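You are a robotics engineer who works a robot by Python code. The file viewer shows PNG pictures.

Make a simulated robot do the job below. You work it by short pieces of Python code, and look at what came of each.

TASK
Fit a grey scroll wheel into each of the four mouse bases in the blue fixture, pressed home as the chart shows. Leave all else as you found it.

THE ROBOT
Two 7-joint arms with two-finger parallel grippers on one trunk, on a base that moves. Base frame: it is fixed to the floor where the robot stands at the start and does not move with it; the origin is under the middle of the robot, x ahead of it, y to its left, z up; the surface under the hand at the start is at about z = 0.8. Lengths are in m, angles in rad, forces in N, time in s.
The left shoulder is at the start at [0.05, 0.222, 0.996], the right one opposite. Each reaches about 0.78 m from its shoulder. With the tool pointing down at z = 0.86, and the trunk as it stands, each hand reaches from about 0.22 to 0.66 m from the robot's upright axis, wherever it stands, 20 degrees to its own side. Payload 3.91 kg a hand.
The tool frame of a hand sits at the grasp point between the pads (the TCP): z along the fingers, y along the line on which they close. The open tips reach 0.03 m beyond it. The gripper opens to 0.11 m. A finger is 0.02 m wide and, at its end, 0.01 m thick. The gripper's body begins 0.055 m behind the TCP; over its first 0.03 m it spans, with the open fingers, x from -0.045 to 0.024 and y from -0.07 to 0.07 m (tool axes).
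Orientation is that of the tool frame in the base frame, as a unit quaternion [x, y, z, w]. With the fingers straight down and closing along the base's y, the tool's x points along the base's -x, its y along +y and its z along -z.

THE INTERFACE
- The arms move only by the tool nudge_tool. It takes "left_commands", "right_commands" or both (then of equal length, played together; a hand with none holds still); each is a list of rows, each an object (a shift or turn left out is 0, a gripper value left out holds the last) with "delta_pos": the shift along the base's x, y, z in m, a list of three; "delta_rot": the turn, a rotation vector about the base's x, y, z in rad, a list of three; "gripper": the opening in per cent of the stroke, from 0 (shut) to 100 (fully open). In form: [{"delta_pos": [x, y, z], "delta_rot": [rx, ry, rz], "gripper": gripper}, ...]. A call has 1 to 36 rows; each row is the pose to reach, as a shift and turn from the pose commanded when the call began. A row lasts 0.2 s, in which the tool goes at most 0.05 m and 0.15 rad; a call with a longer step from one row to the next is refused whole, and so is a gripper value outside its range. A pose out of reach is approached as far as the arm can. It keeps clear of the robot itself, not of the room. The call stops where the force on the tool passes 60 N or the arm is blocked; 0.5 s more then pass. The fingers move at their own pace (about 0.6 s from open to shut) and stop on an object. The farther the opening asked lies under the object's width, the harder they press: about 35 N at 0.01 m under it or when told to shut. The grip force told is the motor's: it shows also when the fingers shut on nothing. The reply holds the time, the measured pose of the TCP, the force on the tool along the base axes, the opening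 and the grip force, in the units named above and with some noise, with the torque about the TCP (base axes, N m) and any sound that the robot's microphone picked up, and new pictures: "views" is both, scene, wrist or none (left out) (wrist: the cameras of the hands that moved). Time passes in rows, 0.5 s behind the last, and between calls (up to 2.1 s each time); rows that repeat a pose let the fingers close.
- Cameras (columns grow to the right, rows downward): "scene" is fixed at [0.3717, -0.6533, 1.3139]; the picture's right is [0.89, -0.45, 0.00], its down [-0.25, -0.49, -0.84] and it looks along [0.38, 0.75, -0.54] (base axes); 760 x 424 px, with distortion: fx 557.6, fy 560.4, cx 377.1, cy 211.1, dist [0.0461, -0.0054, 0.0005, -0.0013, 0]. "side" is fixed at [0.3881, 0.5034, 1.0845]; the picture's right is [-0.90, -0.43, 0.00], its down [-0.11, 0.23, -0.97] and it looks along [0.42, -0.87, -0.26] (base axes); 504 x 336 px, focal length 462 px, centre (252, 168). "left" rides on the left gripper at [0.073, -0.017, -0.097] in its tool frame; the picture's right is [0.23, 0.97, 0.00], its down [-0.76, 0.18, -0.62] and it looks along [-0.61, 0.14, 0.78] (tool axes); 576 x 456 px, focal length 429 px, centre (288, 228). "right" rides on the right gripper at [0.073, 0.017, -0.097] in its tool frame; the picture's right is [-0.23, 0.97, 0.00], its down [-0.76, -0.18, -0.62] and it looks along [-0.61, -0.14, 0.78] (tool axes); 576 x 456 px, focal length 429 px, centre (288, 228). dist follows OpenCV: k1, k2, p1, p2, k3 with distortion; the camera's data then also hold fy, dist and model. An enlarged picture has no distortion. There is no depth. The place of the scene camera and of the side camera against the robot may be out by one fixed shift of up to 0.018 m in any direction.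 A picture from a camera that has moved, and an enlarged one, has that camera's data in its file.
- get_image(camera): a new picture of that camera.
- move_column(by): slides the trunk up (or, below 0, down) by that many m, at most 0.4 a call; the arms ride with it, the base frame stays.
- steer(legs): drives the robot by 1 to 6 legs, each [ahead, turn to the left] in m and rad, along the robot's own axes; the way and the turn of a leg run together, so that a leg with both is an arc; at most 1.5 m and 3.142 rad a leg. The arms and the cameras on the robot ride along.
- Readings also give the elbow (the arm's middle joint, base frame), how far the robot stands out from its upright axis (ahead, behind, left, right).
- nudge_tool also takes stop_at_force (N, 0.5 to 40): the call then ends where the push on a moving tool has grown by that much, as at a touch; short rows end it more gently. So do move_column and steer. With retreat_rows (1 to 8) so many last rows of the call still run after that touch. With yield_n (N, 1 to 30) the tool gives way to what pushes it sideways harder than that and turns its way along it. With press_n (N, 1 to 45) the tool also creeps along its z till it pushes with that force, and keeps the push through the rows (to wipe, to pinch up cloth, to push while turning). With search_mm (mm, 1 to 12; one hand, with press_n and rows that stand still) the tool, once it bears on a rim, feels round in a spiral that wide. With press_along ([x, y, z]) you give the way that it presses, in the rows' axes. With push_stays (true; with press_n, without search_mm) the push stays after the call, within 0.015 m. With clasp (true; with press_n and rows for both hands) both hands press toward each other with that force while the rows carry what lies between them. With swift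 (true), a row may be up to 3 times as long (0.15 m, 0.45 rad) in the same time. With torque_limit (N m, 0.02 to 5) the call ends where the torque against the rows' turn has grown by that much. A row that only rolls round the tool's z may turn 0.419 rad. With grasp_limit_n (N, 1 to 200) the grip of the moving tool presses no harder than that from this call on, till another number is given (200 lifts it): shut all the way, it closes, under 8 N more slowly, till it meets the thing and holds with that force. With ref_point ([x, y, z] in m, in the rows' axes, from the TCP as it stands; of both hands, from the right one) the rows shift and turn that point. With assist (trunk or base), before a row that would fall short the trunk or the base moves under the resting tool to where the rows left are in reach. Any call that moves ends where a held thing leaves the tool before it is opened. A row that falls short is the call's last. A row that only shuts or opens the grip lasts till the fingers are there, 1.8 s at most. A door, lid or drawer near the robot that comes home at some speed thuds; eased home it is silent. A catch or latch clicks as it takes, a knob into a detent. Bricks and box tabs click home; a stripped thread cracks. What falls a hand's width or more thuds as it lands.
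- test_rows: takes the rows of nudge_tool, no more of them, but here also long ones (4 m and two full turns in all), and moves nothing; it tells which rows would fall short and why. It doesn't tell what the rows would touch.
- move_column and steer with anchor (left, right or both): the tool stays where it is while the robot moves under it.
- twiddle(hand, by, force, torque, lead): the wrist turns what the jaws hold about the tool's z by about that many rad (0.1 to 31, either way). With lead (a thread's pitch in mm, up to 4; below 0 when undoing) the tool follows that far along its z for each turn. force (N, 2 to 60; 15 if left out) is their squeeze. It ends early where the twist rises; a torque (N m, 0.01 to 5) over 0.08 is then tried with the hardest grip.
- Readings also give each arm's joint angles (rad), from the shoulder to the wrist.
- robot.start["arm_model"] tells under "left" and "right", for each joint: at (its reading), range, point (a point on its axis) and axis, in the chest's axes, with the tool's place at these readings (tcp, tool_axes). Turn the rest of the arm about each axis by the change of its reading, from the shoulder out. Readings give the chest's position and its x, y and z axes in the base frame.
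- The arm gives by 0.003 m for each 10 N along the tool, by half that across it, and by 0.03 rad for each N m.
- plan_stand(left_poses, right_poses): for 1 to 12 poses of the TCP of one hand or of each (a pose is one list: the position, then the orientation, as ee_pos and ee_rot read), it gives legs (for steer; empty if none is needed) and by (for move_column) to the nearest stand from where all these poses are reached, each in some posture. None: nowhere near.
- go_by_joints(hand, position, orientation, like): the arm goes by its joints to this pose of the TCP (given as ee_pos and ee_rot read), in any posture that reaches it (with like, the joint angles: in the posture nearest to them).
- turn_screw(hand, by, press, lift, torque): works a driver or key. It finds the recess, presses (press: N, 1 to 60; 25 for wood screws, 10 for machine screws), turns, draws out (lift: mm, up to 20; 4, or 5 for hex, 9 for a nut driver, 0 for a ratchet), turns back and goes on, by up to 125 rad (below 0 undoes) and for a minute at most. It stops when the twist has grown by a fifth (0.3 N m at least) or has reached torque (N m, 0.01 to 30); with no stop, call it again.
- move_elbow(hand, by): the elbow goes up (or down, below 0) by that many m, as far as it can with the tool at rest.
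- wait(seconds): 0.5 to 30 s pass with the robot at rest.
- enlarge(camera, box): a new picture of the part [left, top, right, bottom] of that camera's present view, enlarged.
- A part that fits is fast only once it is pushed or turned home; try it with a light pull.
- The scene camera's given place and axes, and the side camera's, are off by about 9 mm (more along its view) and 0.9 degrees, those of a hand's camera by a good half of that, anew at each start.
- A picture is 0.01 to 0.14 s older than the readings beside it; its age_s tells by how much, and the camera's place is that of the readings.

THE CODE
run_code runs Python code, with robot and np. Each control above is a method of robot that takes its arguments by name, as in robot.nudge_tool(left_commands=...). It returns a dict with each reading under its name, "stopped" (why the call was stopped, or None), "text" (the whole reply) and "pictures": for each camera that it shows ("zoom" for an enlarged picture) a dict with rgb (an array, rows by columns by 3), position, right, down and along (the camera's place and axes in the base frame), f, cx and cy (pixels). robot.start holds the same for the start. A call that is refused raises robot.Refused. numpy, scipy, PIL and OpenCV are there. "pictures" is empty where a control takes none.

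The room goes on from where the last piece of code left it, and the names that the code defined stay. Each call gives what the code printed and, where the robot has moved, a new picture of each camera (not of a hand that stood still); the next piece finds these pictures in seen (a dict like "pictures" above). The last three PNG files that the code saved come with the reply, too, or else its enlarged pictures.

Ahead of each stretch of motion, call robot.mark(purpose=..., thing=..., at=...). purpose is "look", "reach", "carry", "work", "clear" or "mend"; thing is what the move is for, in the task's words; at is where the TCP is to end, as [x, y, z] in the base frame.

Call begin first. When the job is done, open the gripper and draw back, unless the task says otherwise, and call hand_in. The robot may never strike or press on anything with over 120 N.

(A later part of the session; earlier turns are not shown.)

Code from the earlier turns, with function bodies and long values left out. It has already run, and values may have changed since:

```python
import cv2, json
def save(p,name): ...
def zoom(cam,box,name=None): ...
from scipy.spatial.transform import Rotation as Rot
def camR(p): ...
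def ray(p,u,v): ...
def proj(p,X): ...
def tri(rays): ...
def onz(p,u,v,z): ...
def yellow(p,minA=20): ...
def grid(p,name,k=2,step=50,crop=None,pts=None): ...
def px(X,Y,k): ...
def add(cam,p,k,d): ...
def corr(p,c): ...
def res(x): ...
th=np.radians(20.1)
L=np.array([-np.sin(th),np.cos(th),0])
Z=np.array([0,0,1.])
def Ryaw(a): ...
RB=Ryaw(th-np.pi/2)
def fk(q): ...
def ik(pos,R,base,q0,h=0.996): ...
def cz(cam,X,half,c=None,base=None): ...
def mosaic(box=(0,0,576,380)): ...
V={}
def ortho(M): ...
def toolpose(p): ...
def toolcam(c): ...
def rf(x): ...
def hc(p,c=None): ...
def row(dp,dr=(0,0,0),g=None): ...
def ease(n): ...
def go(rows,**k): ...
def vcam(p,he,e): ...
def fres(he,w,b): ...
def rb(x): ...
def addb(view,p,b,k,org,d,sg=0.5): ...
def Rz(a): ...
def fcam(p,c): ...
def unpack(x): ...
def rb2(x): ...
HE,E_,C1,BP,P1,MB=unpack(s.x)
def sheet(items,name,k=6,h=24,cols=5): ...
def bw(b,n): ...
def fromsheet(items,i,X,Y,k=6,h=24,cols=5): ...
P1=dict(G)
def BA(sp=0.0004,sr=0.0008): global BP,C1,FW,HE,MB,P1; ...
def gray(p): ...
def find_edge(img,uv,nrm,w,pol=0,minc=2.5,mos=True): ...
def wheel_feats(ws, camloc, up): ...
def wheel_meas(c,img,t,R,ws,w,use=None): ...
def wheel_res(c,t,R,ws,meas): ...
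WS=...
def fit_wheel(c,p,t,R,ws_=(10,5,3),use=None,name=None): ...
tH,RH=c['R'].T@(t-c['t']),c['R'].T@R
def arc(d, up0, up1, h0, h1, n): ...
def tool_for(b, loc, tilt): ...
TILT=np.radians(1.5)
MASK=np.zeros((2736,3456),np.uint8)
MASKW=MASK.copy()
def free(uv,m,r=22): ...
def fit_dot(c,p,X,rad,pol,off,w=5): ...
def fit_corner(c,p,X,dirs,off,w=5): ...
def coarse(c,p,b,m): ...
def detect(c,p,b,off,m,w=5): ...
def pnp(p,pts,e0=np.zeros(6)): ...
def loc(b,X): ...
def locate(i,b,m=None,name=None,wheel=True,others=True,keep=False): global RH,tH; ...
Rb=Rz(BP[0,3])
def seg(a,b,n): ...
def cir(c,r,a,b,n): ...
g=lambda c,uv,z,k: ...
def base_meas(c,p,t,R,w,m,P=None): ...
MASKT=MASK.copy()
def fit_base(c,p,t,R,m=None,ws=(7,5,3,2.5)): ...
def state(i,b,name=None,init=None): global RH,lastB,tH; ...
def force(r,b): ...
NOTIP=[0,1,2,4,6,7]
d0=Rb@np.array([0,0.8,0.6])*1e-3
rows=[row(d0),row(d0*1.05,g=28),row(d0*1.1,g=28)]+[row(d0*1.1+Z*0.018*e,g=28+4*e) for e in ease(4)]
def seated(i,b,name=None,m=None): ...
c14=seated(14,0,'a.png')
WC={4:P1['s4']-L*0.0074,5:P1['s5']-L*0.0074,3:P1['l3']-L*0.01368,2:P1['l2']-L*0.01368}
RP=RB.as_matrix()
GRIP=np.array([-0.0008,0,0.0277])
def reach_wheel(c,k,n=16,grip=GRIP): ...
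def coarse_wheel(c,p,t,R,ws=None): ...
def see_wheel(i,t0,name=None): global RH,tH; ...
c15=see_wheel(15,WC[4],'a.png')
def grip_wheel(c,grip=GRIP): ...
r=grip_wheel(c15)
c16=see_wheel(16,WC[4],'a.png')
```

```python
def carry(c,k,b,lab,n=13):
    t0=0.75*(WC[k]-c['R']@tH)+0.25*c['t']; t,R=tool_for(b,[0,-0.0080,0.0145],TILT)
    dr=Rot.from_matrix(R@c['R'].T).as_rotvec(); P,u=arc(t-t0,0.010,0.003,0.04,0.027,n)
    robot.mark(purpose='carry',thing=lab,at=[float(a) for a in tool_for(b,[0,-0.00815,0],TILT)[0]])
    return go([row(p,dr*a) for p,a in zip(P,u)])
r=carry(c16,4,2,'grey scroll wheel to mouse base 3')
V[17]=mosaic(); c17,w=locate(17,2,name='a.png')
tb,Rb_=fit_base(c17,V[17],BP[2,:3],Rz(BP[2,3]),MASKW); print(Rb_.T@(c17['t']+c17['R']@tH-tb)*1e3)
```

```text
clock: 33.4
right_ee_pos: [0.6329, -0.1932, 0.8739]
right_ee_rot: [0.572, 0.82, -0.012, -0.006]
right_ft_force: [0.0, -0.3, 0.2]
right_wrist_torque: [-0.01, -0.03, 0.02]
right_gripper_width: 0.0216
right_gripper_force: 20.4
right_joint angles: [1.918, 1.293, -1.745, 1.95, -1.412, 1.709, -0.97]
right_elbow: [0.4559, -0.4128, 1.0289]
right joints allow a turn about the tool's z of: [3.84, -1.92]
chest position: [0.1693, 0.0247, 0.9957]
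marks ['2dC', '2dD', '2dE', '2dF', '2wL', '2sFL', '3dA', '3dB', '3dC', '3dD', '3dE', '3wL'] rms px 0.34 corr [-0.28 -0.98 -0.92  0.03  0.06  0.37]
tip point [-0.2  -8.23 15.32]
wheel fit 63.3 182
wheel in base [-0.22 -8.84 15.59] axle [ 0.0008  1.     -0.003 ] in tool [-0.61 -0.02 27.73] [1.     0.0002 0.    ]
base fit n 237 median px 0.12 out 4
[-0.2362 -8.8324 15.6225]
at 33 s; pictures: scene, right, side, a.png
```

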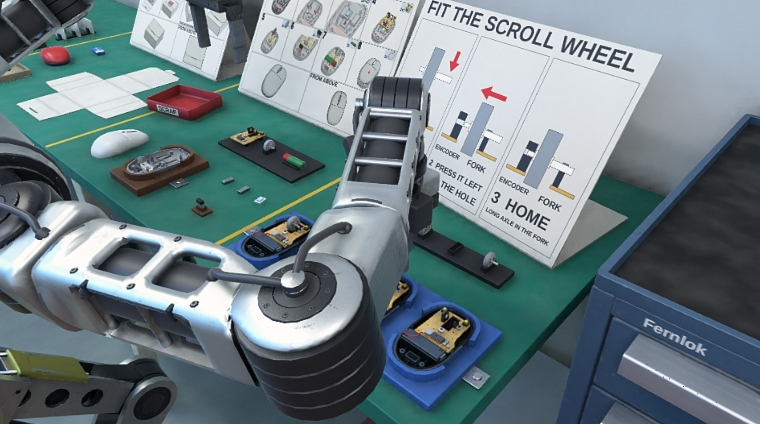

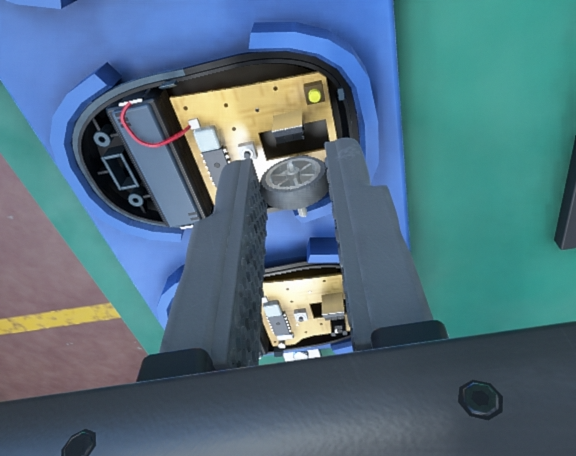

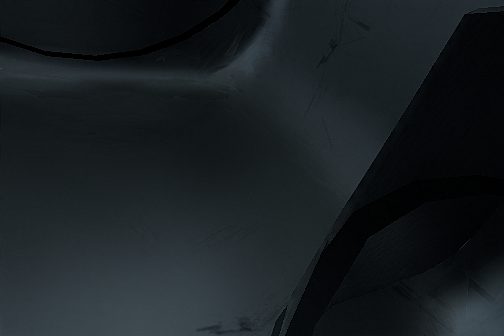

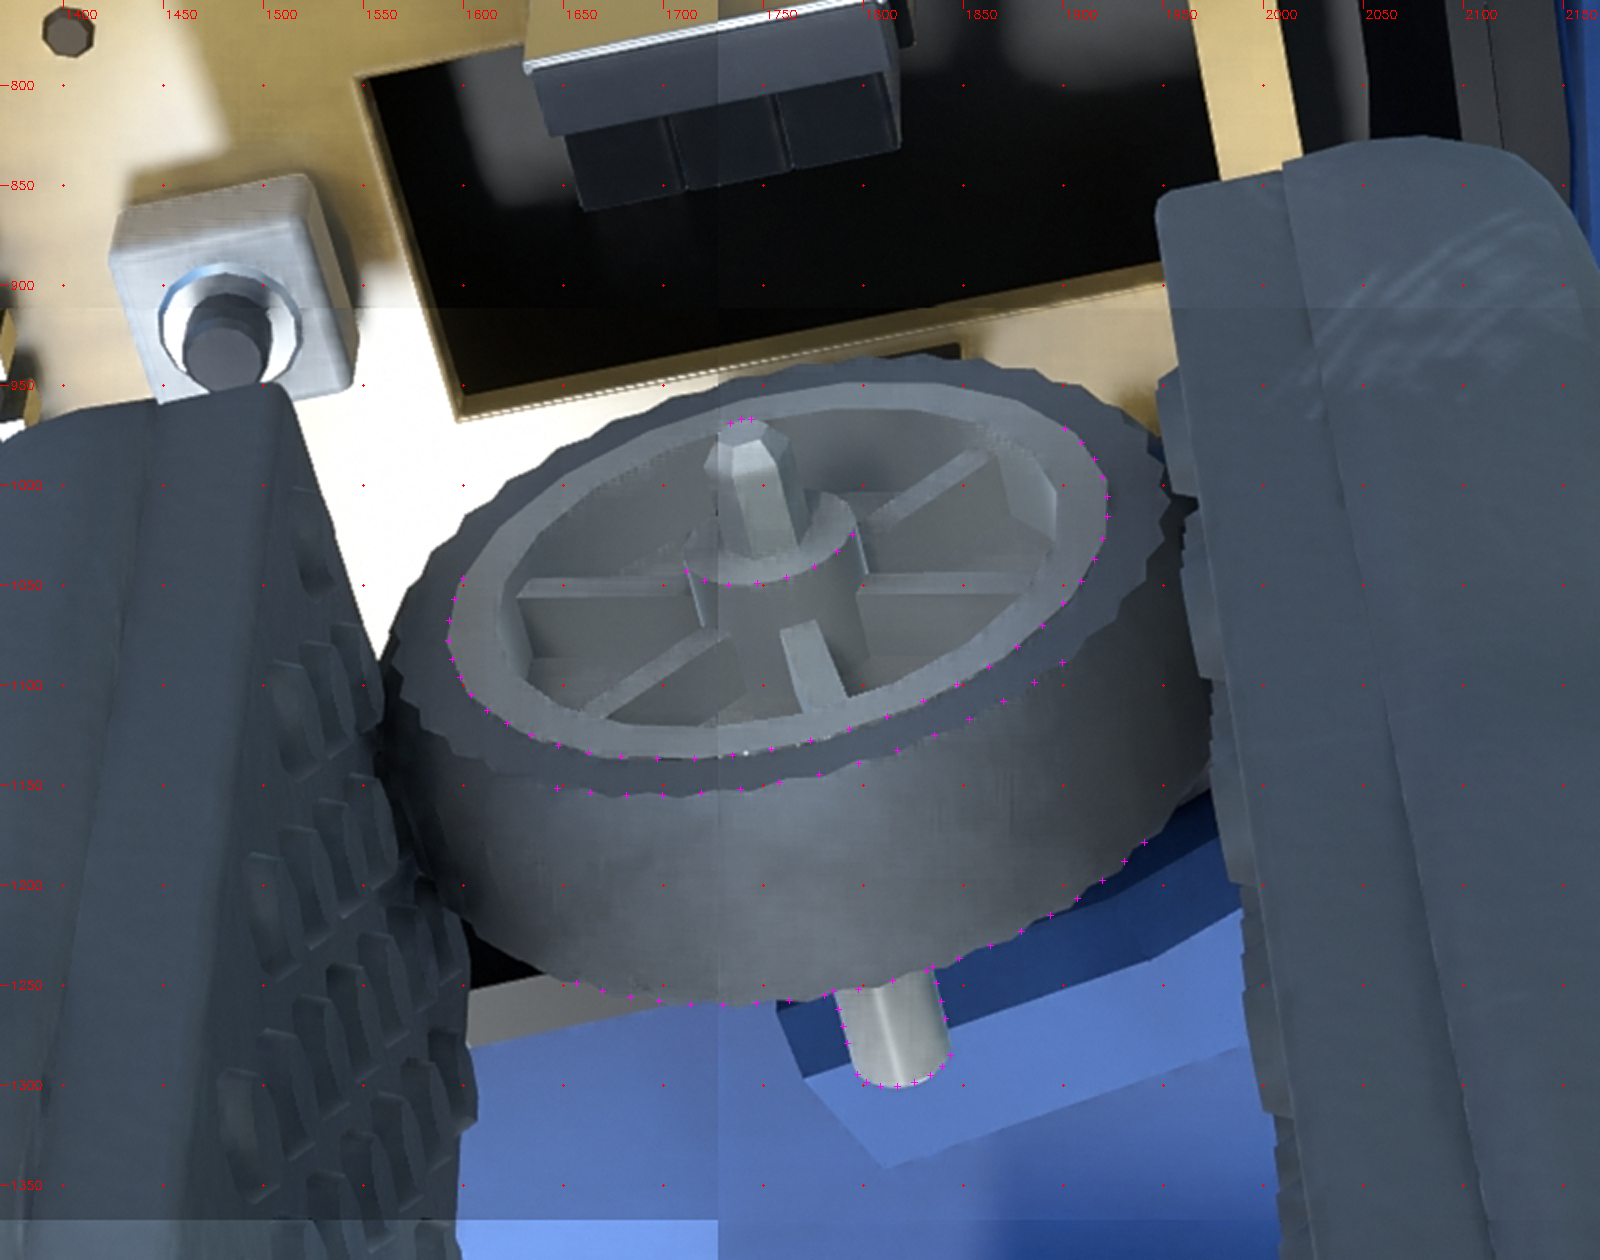

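```python
Rb=Rz(BP[2,3]); d=Rb@np.array([0.0,0.55,-9.1])*1e-3
r=go([row([d[0]*min(1,2*e),d[1]*min(1,2*e),d[2]*e]) for e in ease(5)],stop_at_force=4)
V[18]=mosaic(); c18,w=locate(18,2,name='a.png')
```

```text
clock: 34.8
right_ee_pos: [0.6315, -0.1942, 0.8615]
right_ee_rot: [0.573, 0.82, -0.012, -0.006]
right_ft_force: [-0.7, -0.3, 0.5]
right_wrist_torque: [0.01, -0.01, 0.0]
right_gripper_width: 0.0216
right_gripper_force: 21.2
right_joint angles: [1.895, 1.297, -1.752, 1.962, -1.428, 1.682, -0.965]
right_elbow: [0.4581, -0.4117, 1.0252]
right joints allow a turn about the tool's z of: [3.84, -1.92]
chest position: [0.1693, 0.0247, 0.9957]
marks ['2dC', '2dD', '2dE', '2dF', '2wL', '3dA', '3dC', '3dD', '3dE', '3wL'] rms px 0.45 corr [ 0.16 -0.84 -0.54  0.3   0.21  1.37]
tip point [-0.39 -6.42  5.01]
wheel fit 66.6 185
wheel in base [-0.38 -6.96  5.42] axle [ 0.0002  1.     -0.0038] in tool [-0.54 -0.01 27.59] [1.     0.0002 0.0011]
at 35 s; pictures: scene, right, side, a.png
```

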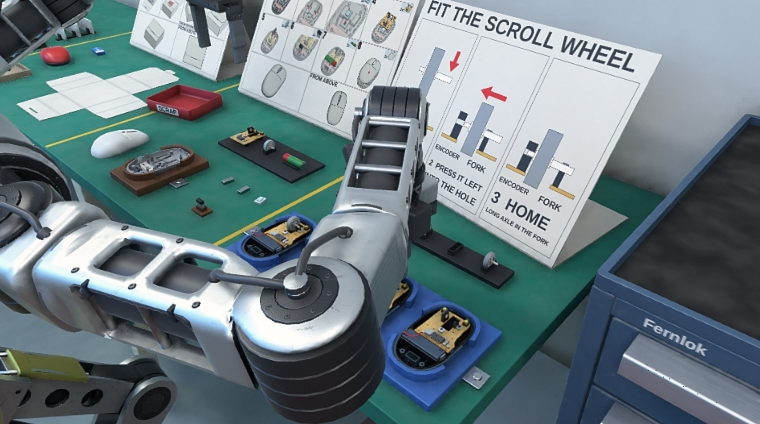

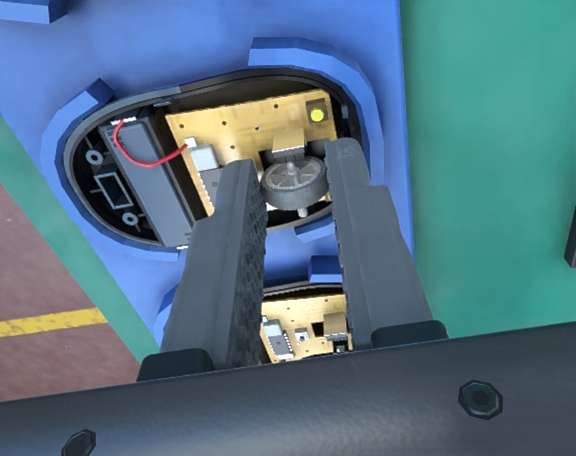

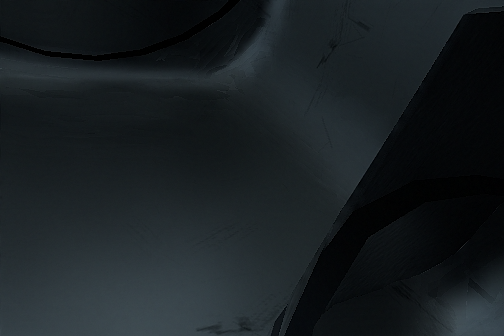

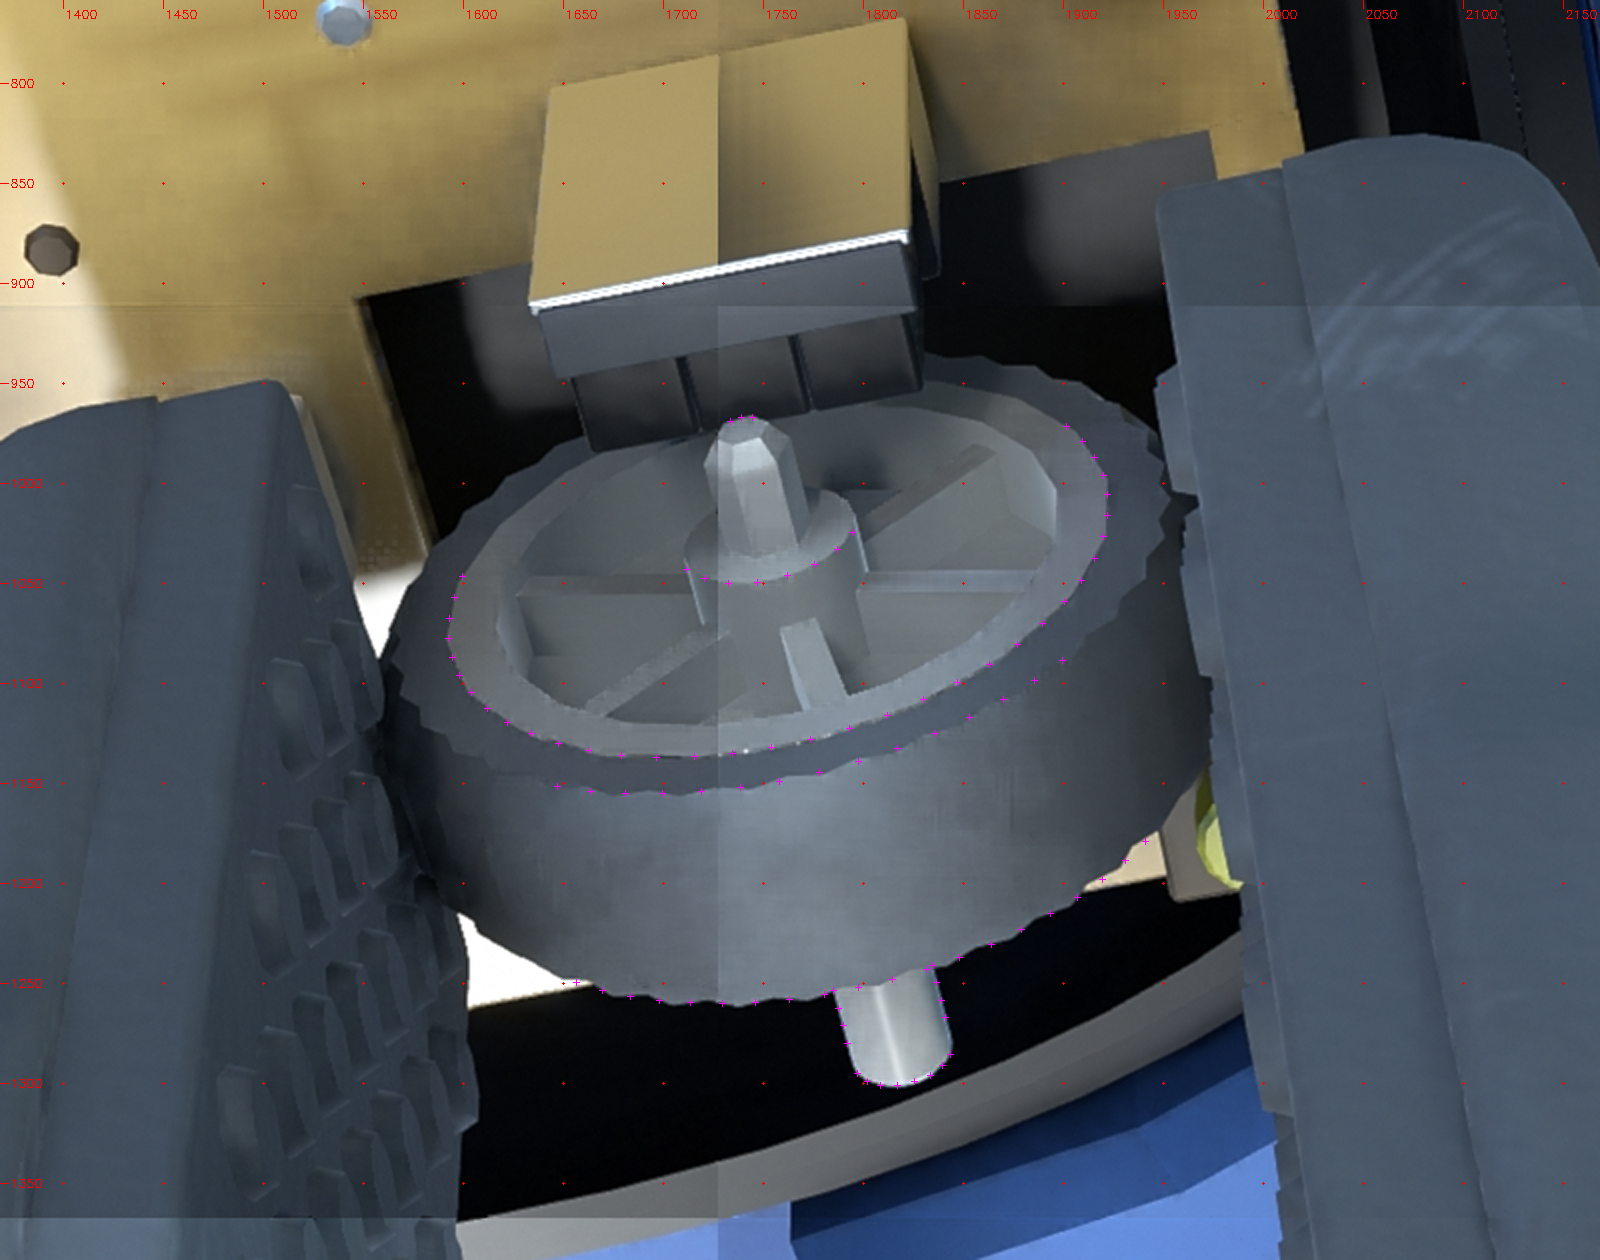

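```python
d=Rb@np.array([0.22,-0.8,-5.4])*1e-3
rows=[row([d[0]*a,d[1]*a,d[2]*e]) for a,e in zip([.7,1,1,1,1,1],[.0,.1,.35,.65,.9,1])]
r=go(rows,stop_at_force=3); force(r,2)
V[19]=mosaic(); c19,w=state(19,2,name='a.png')
```

```text
clock: 36.1
right_ee_pos: [0.6338, -0.1937, 0.8568]
right_ee_rot: [0.573, 0.82, -0.012, -0.006]
right_ft_force: [-0.2, -0.6, 0.6]
right_wrist_torque: [-0.01, 0.03, -0.04]
right_gripper_width: 0.0216
right_gripper_force: 21.3
right_joint angles: [1.883, 1.299, -1.758, 1.962, -1.438, 1.669, -0.969]
right_elbow: [0.456, -0.4121, 1.0227]
right joints allow a turn about the tool's z of: [3.84, -1.92]
chest position: [0.1693, 0.0247, 0.9957]
force f,l,z [-0.4  -0.49  0.6 ]
marks ['2dC', '2dD', '2dE', '2dF', '2wL', '3dC', '3dD', '3dE', '3wL'] rms px 0.47 corr [-0.07 -0.07  0.49 -0.3  -0.01  1.09]
tip point [ 0.29 -7.32 -0.25]
base fit n 252 median px 0.11 out 25
wheel fit 64.7 166
base shift [-0.   -0.02 -0.06] rot deg [ 0.02  0.06 -0.02]
WHEEL in base [ 0.28 -7.89  0.13] axle [ 0.0005  1.     -0.0035] in nest [ 0.28 -7.91  0.07] in tool [-0.59 -0.02 27.68] [1.     0.0003 0.0011]
at 36 s; pictures: scene, right, side, a.png
```

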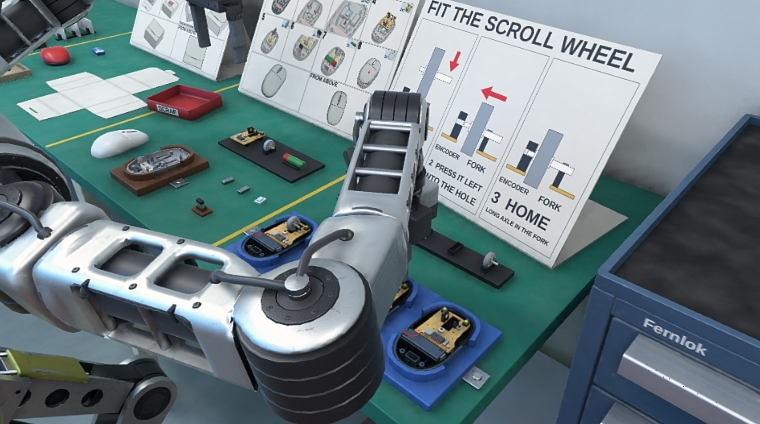

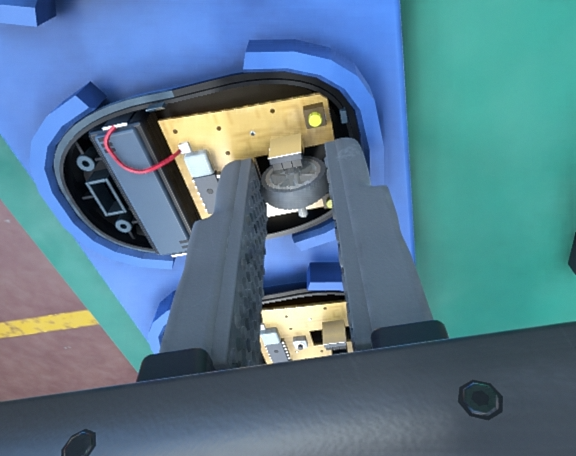

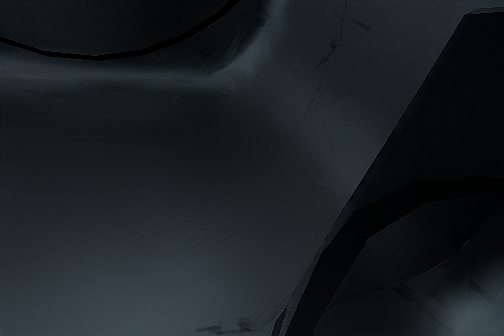

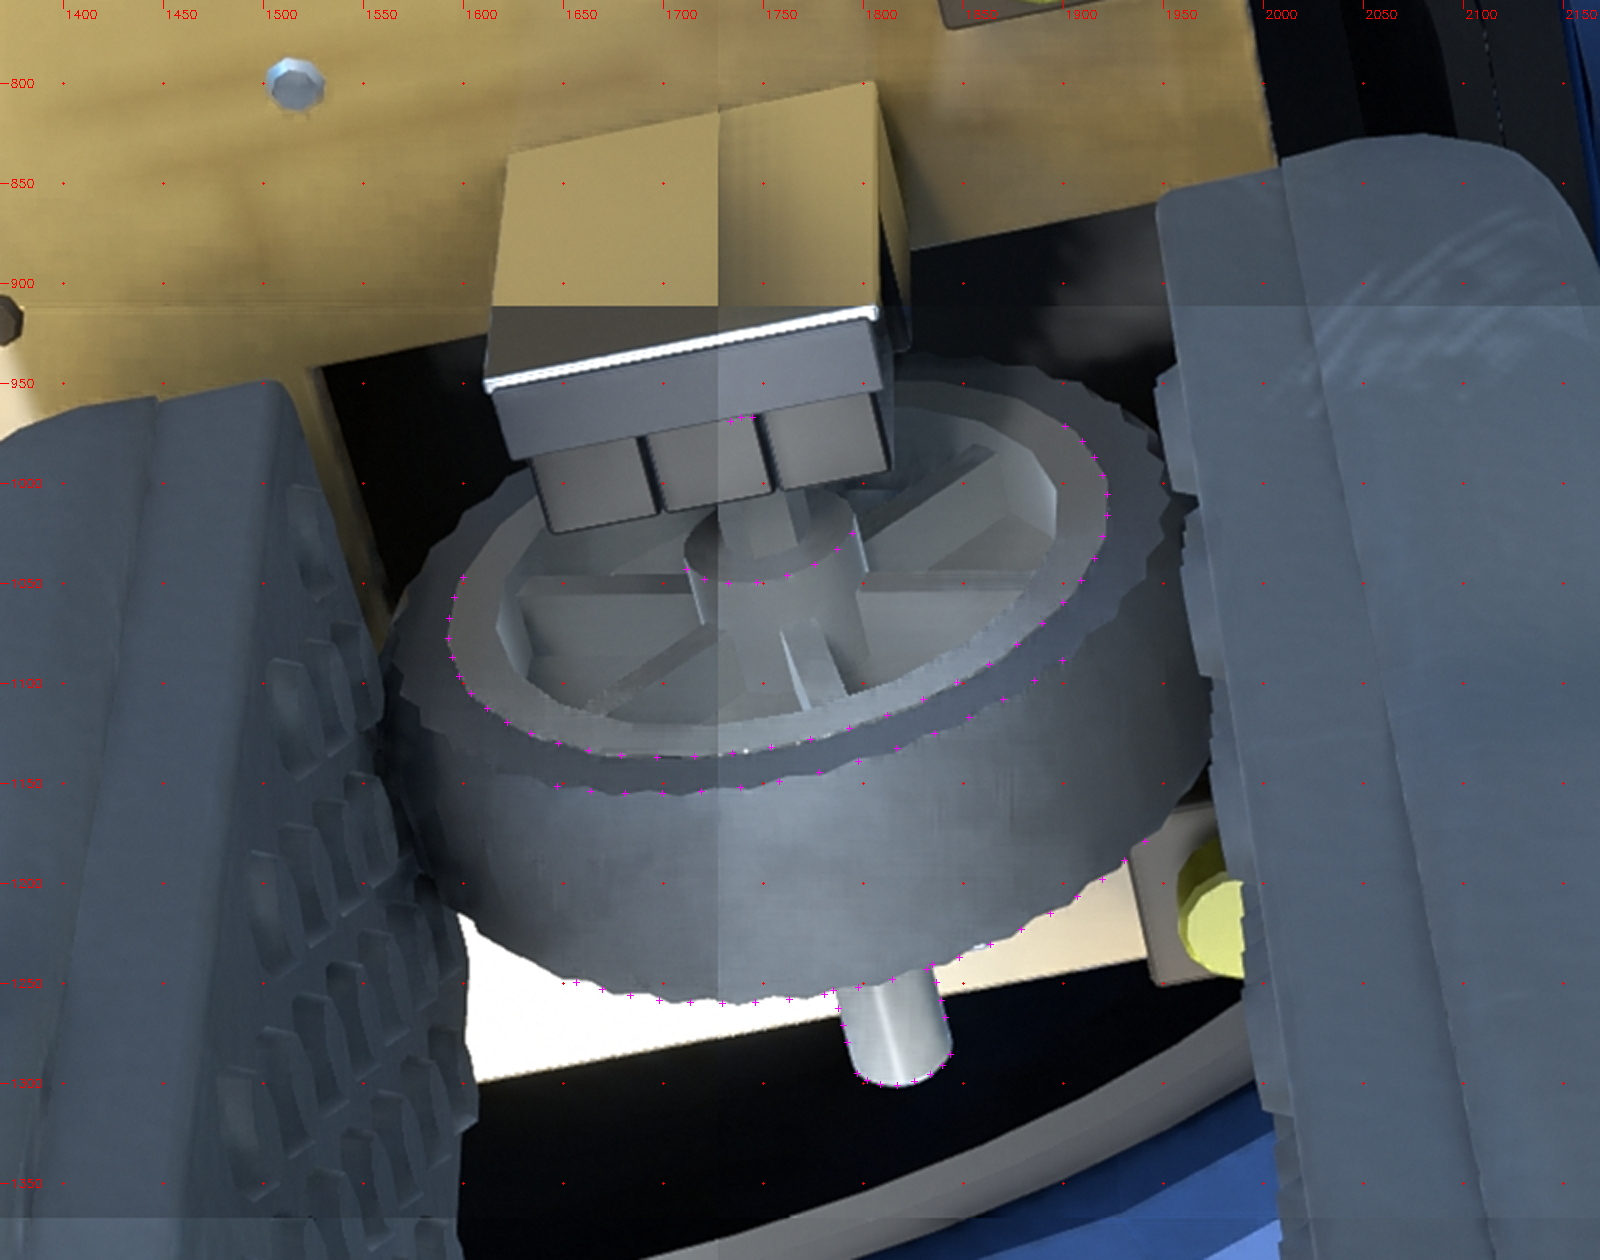

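```python
robot.mark(purpose='work',thing='grey scroll wheel, pressed left into the encoder hole of base 3',at=[float(a) for a in tool_for(2,[0,-0.0042,0],TILT)[0]])
rows=[row(Rb@np.array([-0.15,l,z])*1e-3) for l,z in ((0.2,-0.5),(0.7,-0.8),(1.3,-0.85),(2.0,-0.9),(2.7,-0.9))]
r=go(rows,stop_at_force=7); force(r,2)
V[20]=mosaic(); c20,w=state(20,2,name='a.png')
```

```text
clock: 37.4
right_ee_pos: [0.6322, -0.192, 0.8573]
right_ee_rot: [0.572, 0.82, -0.012, -0.005]
right_ft_force: [1.1, -1.5, 2.8]
right_wrist_torque: [-0.01, -0.05, 0.01]
right_gripper_width: 0.0216
right_gripper_force: 20.6
right_joint angles: [1.881, 1.297, -1.758, 1.969, -1.44, 1.667, -0.96]
right_elbow: [0.456, -0.4121, 1.0227]
right joints allow a turn about the tool's z of: [3.84, -1.92]
chest position: [0.1692, 0.0247, 0.9957]
force f,l,z [ 0.51 -1.79  2.8 ]
marks ['2dD', '2dE', '2dF', '2wL', '3dC', '3dD', '3dE'] rms px 0.43 corr [ 1.21 -0.05 -0.66  2.48  0.52 -0.83]
tip point [-0.22 -5.67 -0.7 ]
base fit n 240 median px 0.13 out 31
wheel fit 66.5 163
base shift [-0.01 -0.03 -0.1 ] rot deg [0.14 0.01 0.04]
WHEEL in base [-0.23 -6.27 -0.31] axle [ 0.0018  1.     -0.0051] in nest [-0.23 -6.3  -0.42] in tool [-0.63 -0.01 27.73] [ 1.     -0.0001  0.001 ]
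at 37 s; pictures: scene, side, a.png
```

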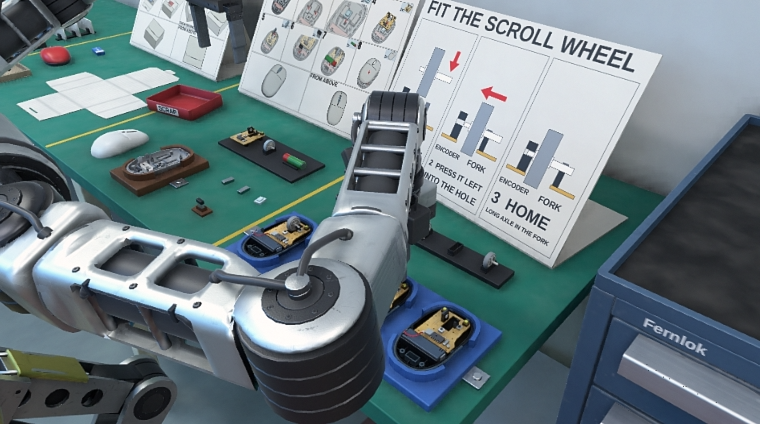

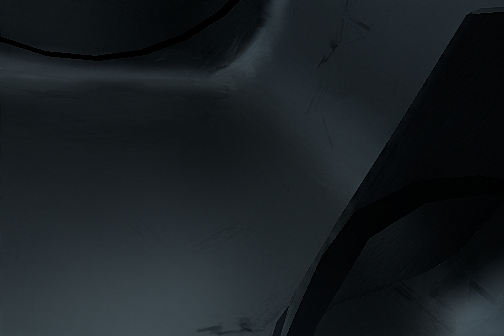

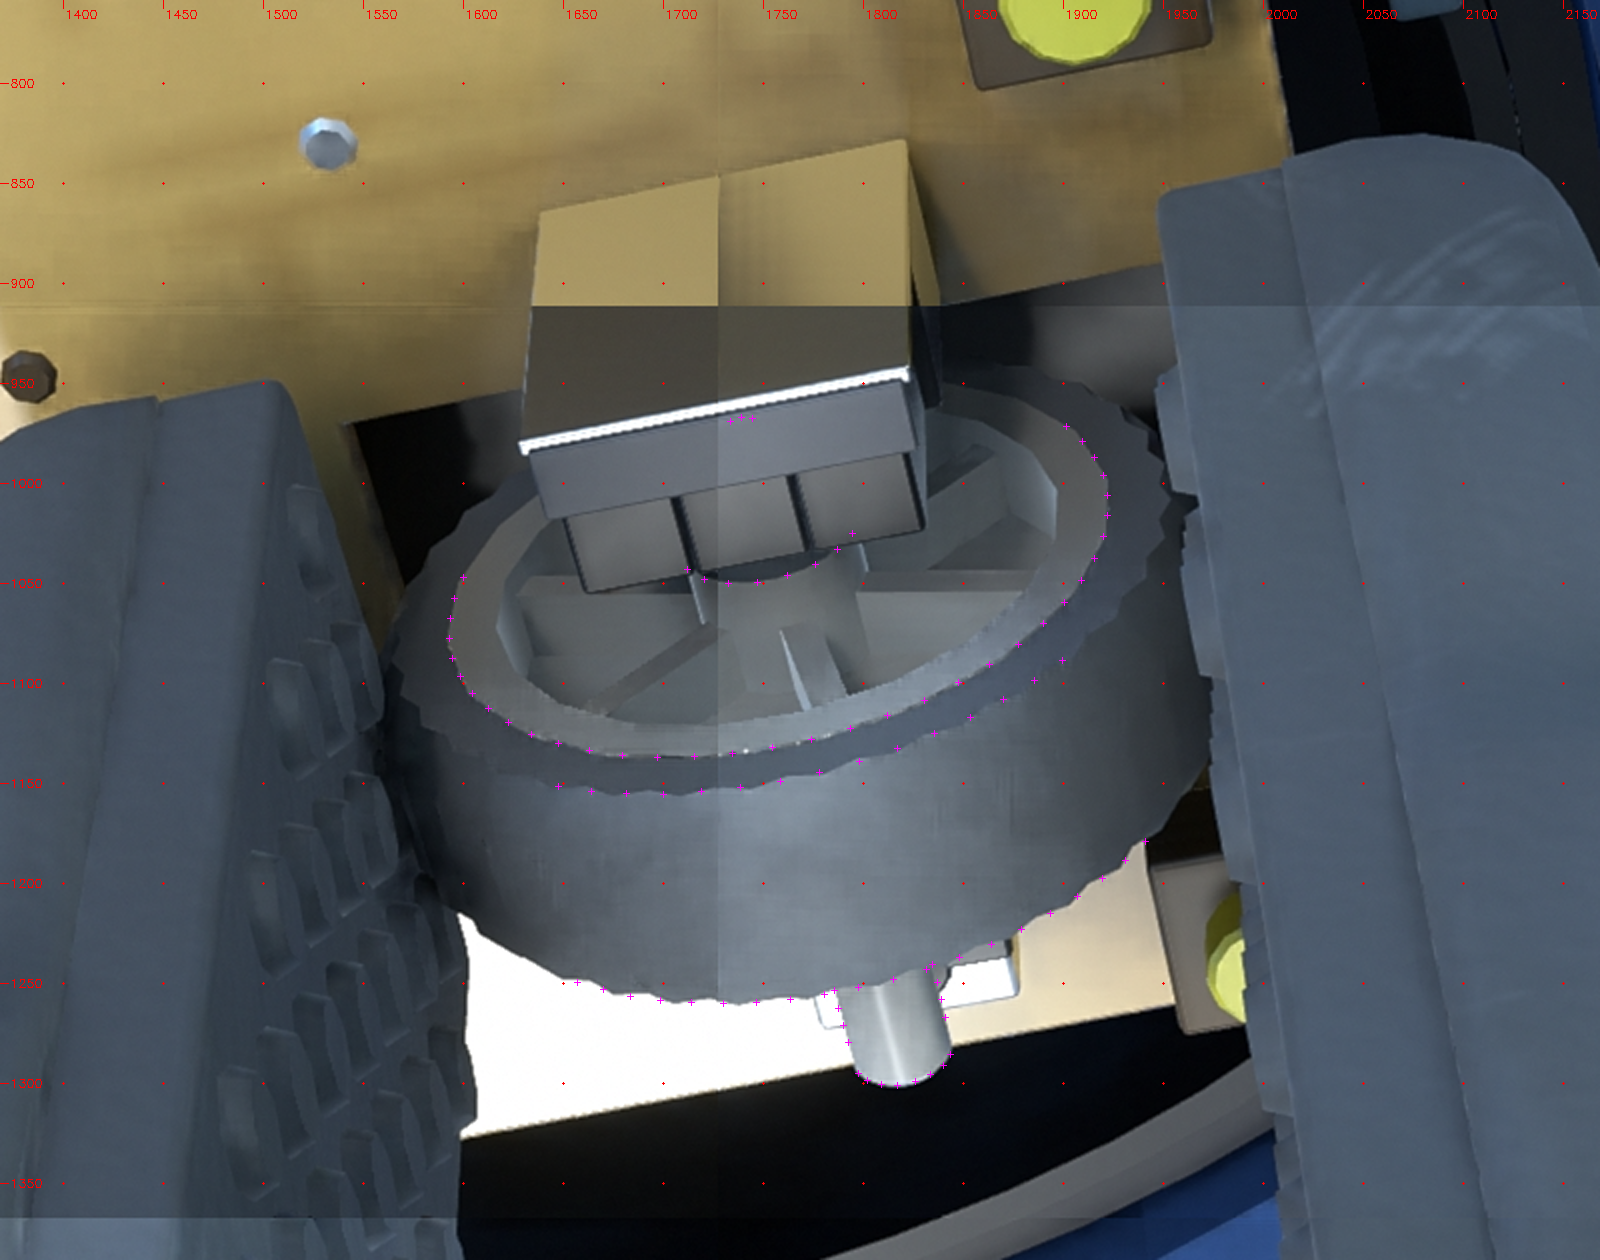

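```python
rows=[row(Rb@np.array([0.1,l,0])*1e-3) for l in (0.7,1.6,2.7,3.9,5.1,6.2,7.2,8.0,8.5,8.8)]
r=go(rows,stop_at_force=20); force(r,2)
V[21]=mosaic(); c21,w=state(21,2,name='a.png')
```

```text
clock: 39.8
right_ee_pos: [0.6308, -0.1891, 0.858]
right_ee_rot: [0.573, 0.819, -0.018, 0.003]
right_ft_force: [5.3, -15.5, 4.3]
right_wrist_torque: [-0.43, -0.15, 0.03]
right_gripper_width: 0.0216
right_gripper_force: 20.7
right_joint angles: [1.883, 1.281, -1.752, 1.977, -1.447, 1.679, -0.934]
right_elbow: [0.4607, -0.4109, 1.0236]
right joints allow a turn about the tool's z of: [3.84, -1.92]
chest position: [0.1706, 0.0242, 0.9965]
force f,l,z [ -0.39 -16.38   4.3 ]
marks ['2dD', '2dE', '2dF', '2wL', '3dC', '3dD', '3dE'] rms px 0.82 corr [-0.96 -0.12 -0.61  0.79 -0.77 -1.55]
tip point [ 0.07 -3.34  0.46]
base fit n 224 median px 0.14 out 13
wheel fit 77.4 165
base shift [0.14 0.54 0.64] rot deg [-2.83  0.25  0.27]
WHEEL in base [-0.1  -4.67 -0.08] axle [0.0063 0.9997 0.0241] in nest [ 0.06 -4.13  0.79] in tool [-0.8  -0.02 27.69] [ 1.     -0.005   0.0046]
at 40 s; pictures: scene, side, a.png
```

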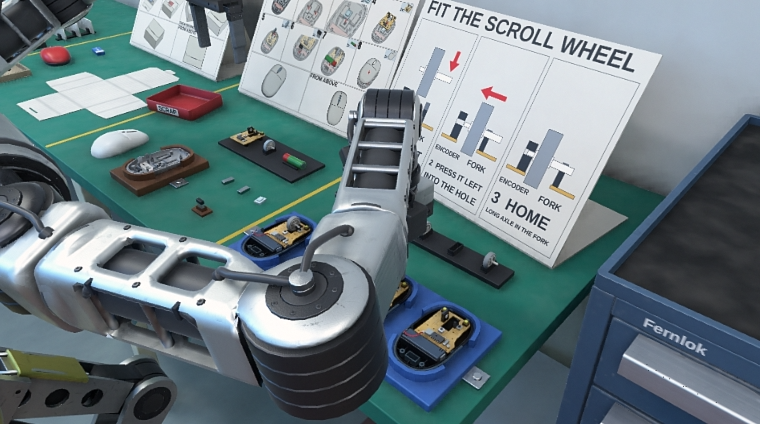

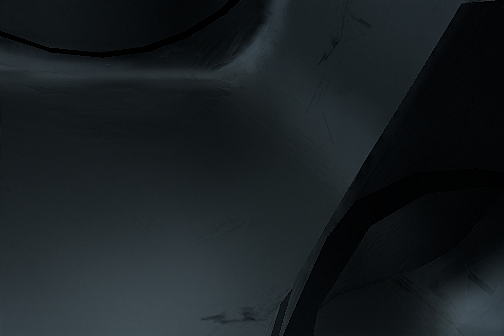

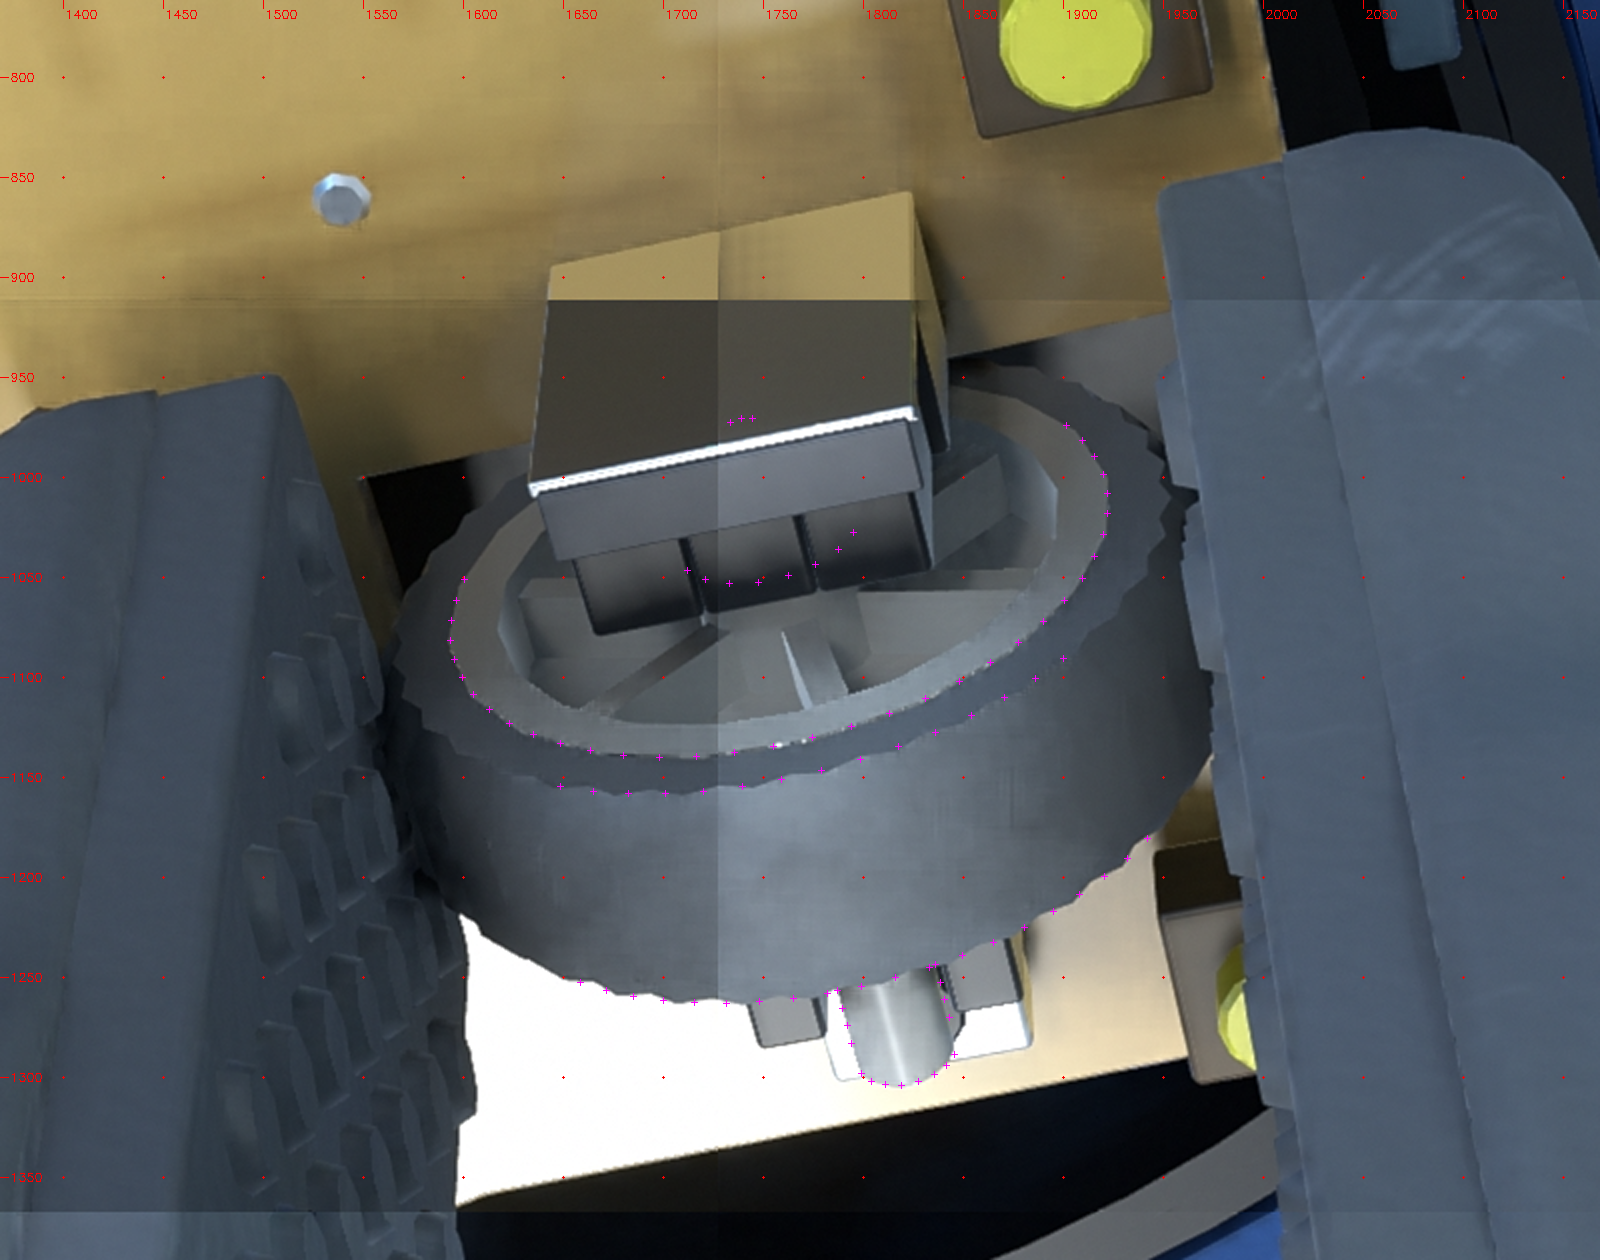

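```python
rows=[row(Rb@np.array([0,l,z])*1e-3) for l,z in ((0.3,-0.5),(0.8,-0.9),(1.3,-1.1),(1.6,-1.2))]
r=go(rows); force(r,2)
V[22]=mosaic(); c22,w=state(22,2,name='a.png')
```

```text
clock: 40.9
right_ee_pos: [0.6307, -0.1884, 0.8577]
right_ee_rot: [0.573, 0.819, -0.017, 0.002]
right_ft_force: [4.3, -14.7, 9.1]
right_wrist_torque: [-0.42, -0.13, 0.03]
right_gripper_width: 0.0216
right_gripper_force: 21.0
right_joint angles: [1.881, 1.279, -1.752, 1.979, -1.447, 1.676, -0.932]
right_elbow: [0.4623, -0.411, 1.0279]
right joints allow a turn about the tool's z of: [3.84, -1.92]
chest position: [0.1704, 0.0243, 0.9965]
force f,l,z [ -1.05 -15.28   9.1 ]
marks ['2dD', '2dE', '2dF', '2wL'] rms px 0.64 corr [ -0.58  -0.24  -1.3    0.28  -0.53 -15.26]
tip point [-0.05 -2.43 -0.27]
base fit n 222 median px 0.13 out 15
wheel fit 61.6 73
base shift [0.01 0.28 0.2 ] rot deg [-3.22  0.72 -0.11]
WHEEL in base [-0.3  -4.68 -1.42] axle [-0.0047  0.9993 -0.0369] in nest [-0.32 -4.47 -0.95] in tool [-2.03 -0.21 28.73] [ 0.9972 -0.02    0.0715]
at 41 s; pictures: scene, side, a.png
```

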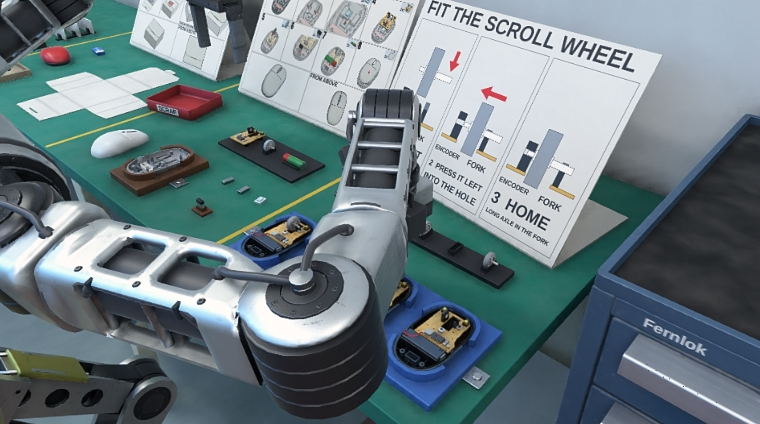

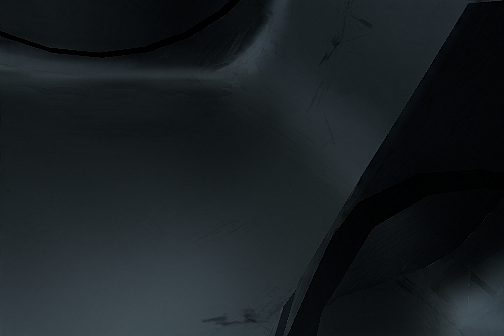

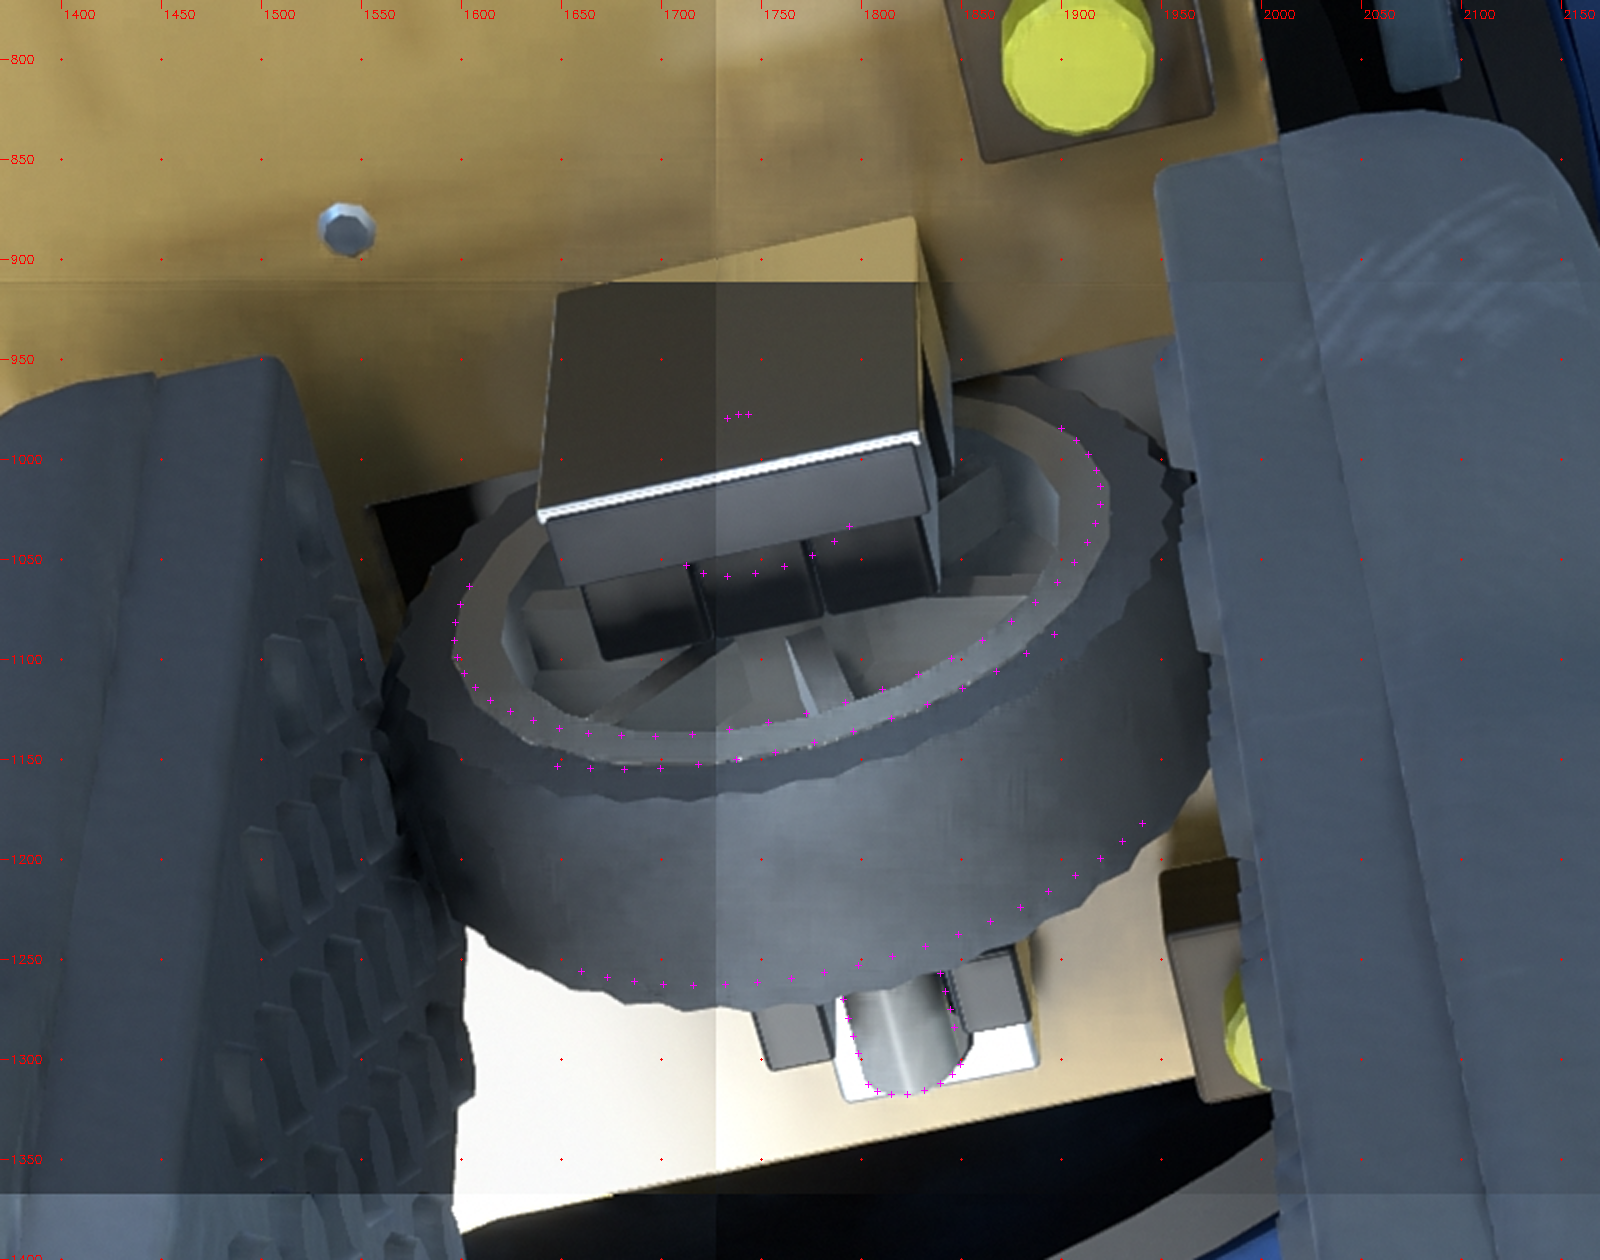

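```python
def state(i,b,name=None,init=None):
    global tH,RH,lastB
    p=V[i]; c=locate(i,b,wheel=False,m=MASKT)
    tb,Rb_=fit_base(c,p,*(init or (BP[b,:3],Rz(BP[b,3])))); lastB=(tb,Rb_)
    t=coarse_wheel(c,p,tb+Rb_@[0,-0.0058,0],Rb_)
    t,R=fit_wheel(c,p,t,Rb_,ws_=(8,6,4,3),use=NOTIP,name=name); tH,RH=c['R'].T@(t-c['t']),c['R'].T@R
    print('base shift',np.round(loc(b,tb)*1e3,2),'rot deg',np.round(np.degrees(Rot.from_matrix(Rz(BP[b,3]).T@Rb_).as_rotvec()),2))
    print('WHEEL in base',np.round(Rb_.T@(t-tb)*1e3,2),'axle',Rb_.T@R[:,1],'in nest',np.round(loc(b,t)*1e3,2),'in tool',np.round(tH*1e3,2),RH[:,1])
    return c,Rb_.T@(t-tb)
c22,w=state(22,2,name='a.png')
```

```text
marks ['2dD', '2dE', '2dF', '2wL'] rms px 0.64 corr [ -0.58  -0.24  -1.3    0.28  -0.53 -15.26]
tip point [-0.05 -2.43 -0.27]
base fit n 222 median px 0.13 out 15
wheel fit 83.1 167
base shift [0.01 0.28 0.2 ] rot deg [-3.22  0.72 -0.11]
WHEEL in base [-0.08 -4.16 -0.02] axle [0.005  0.9998 0.0195] in nest [-0.08 -3.87  0.41] in tool [-1.46 -0.02 27.35] [ 0.9998 -0.011   0.015 ]
at 41 s; pictures: a.png
```

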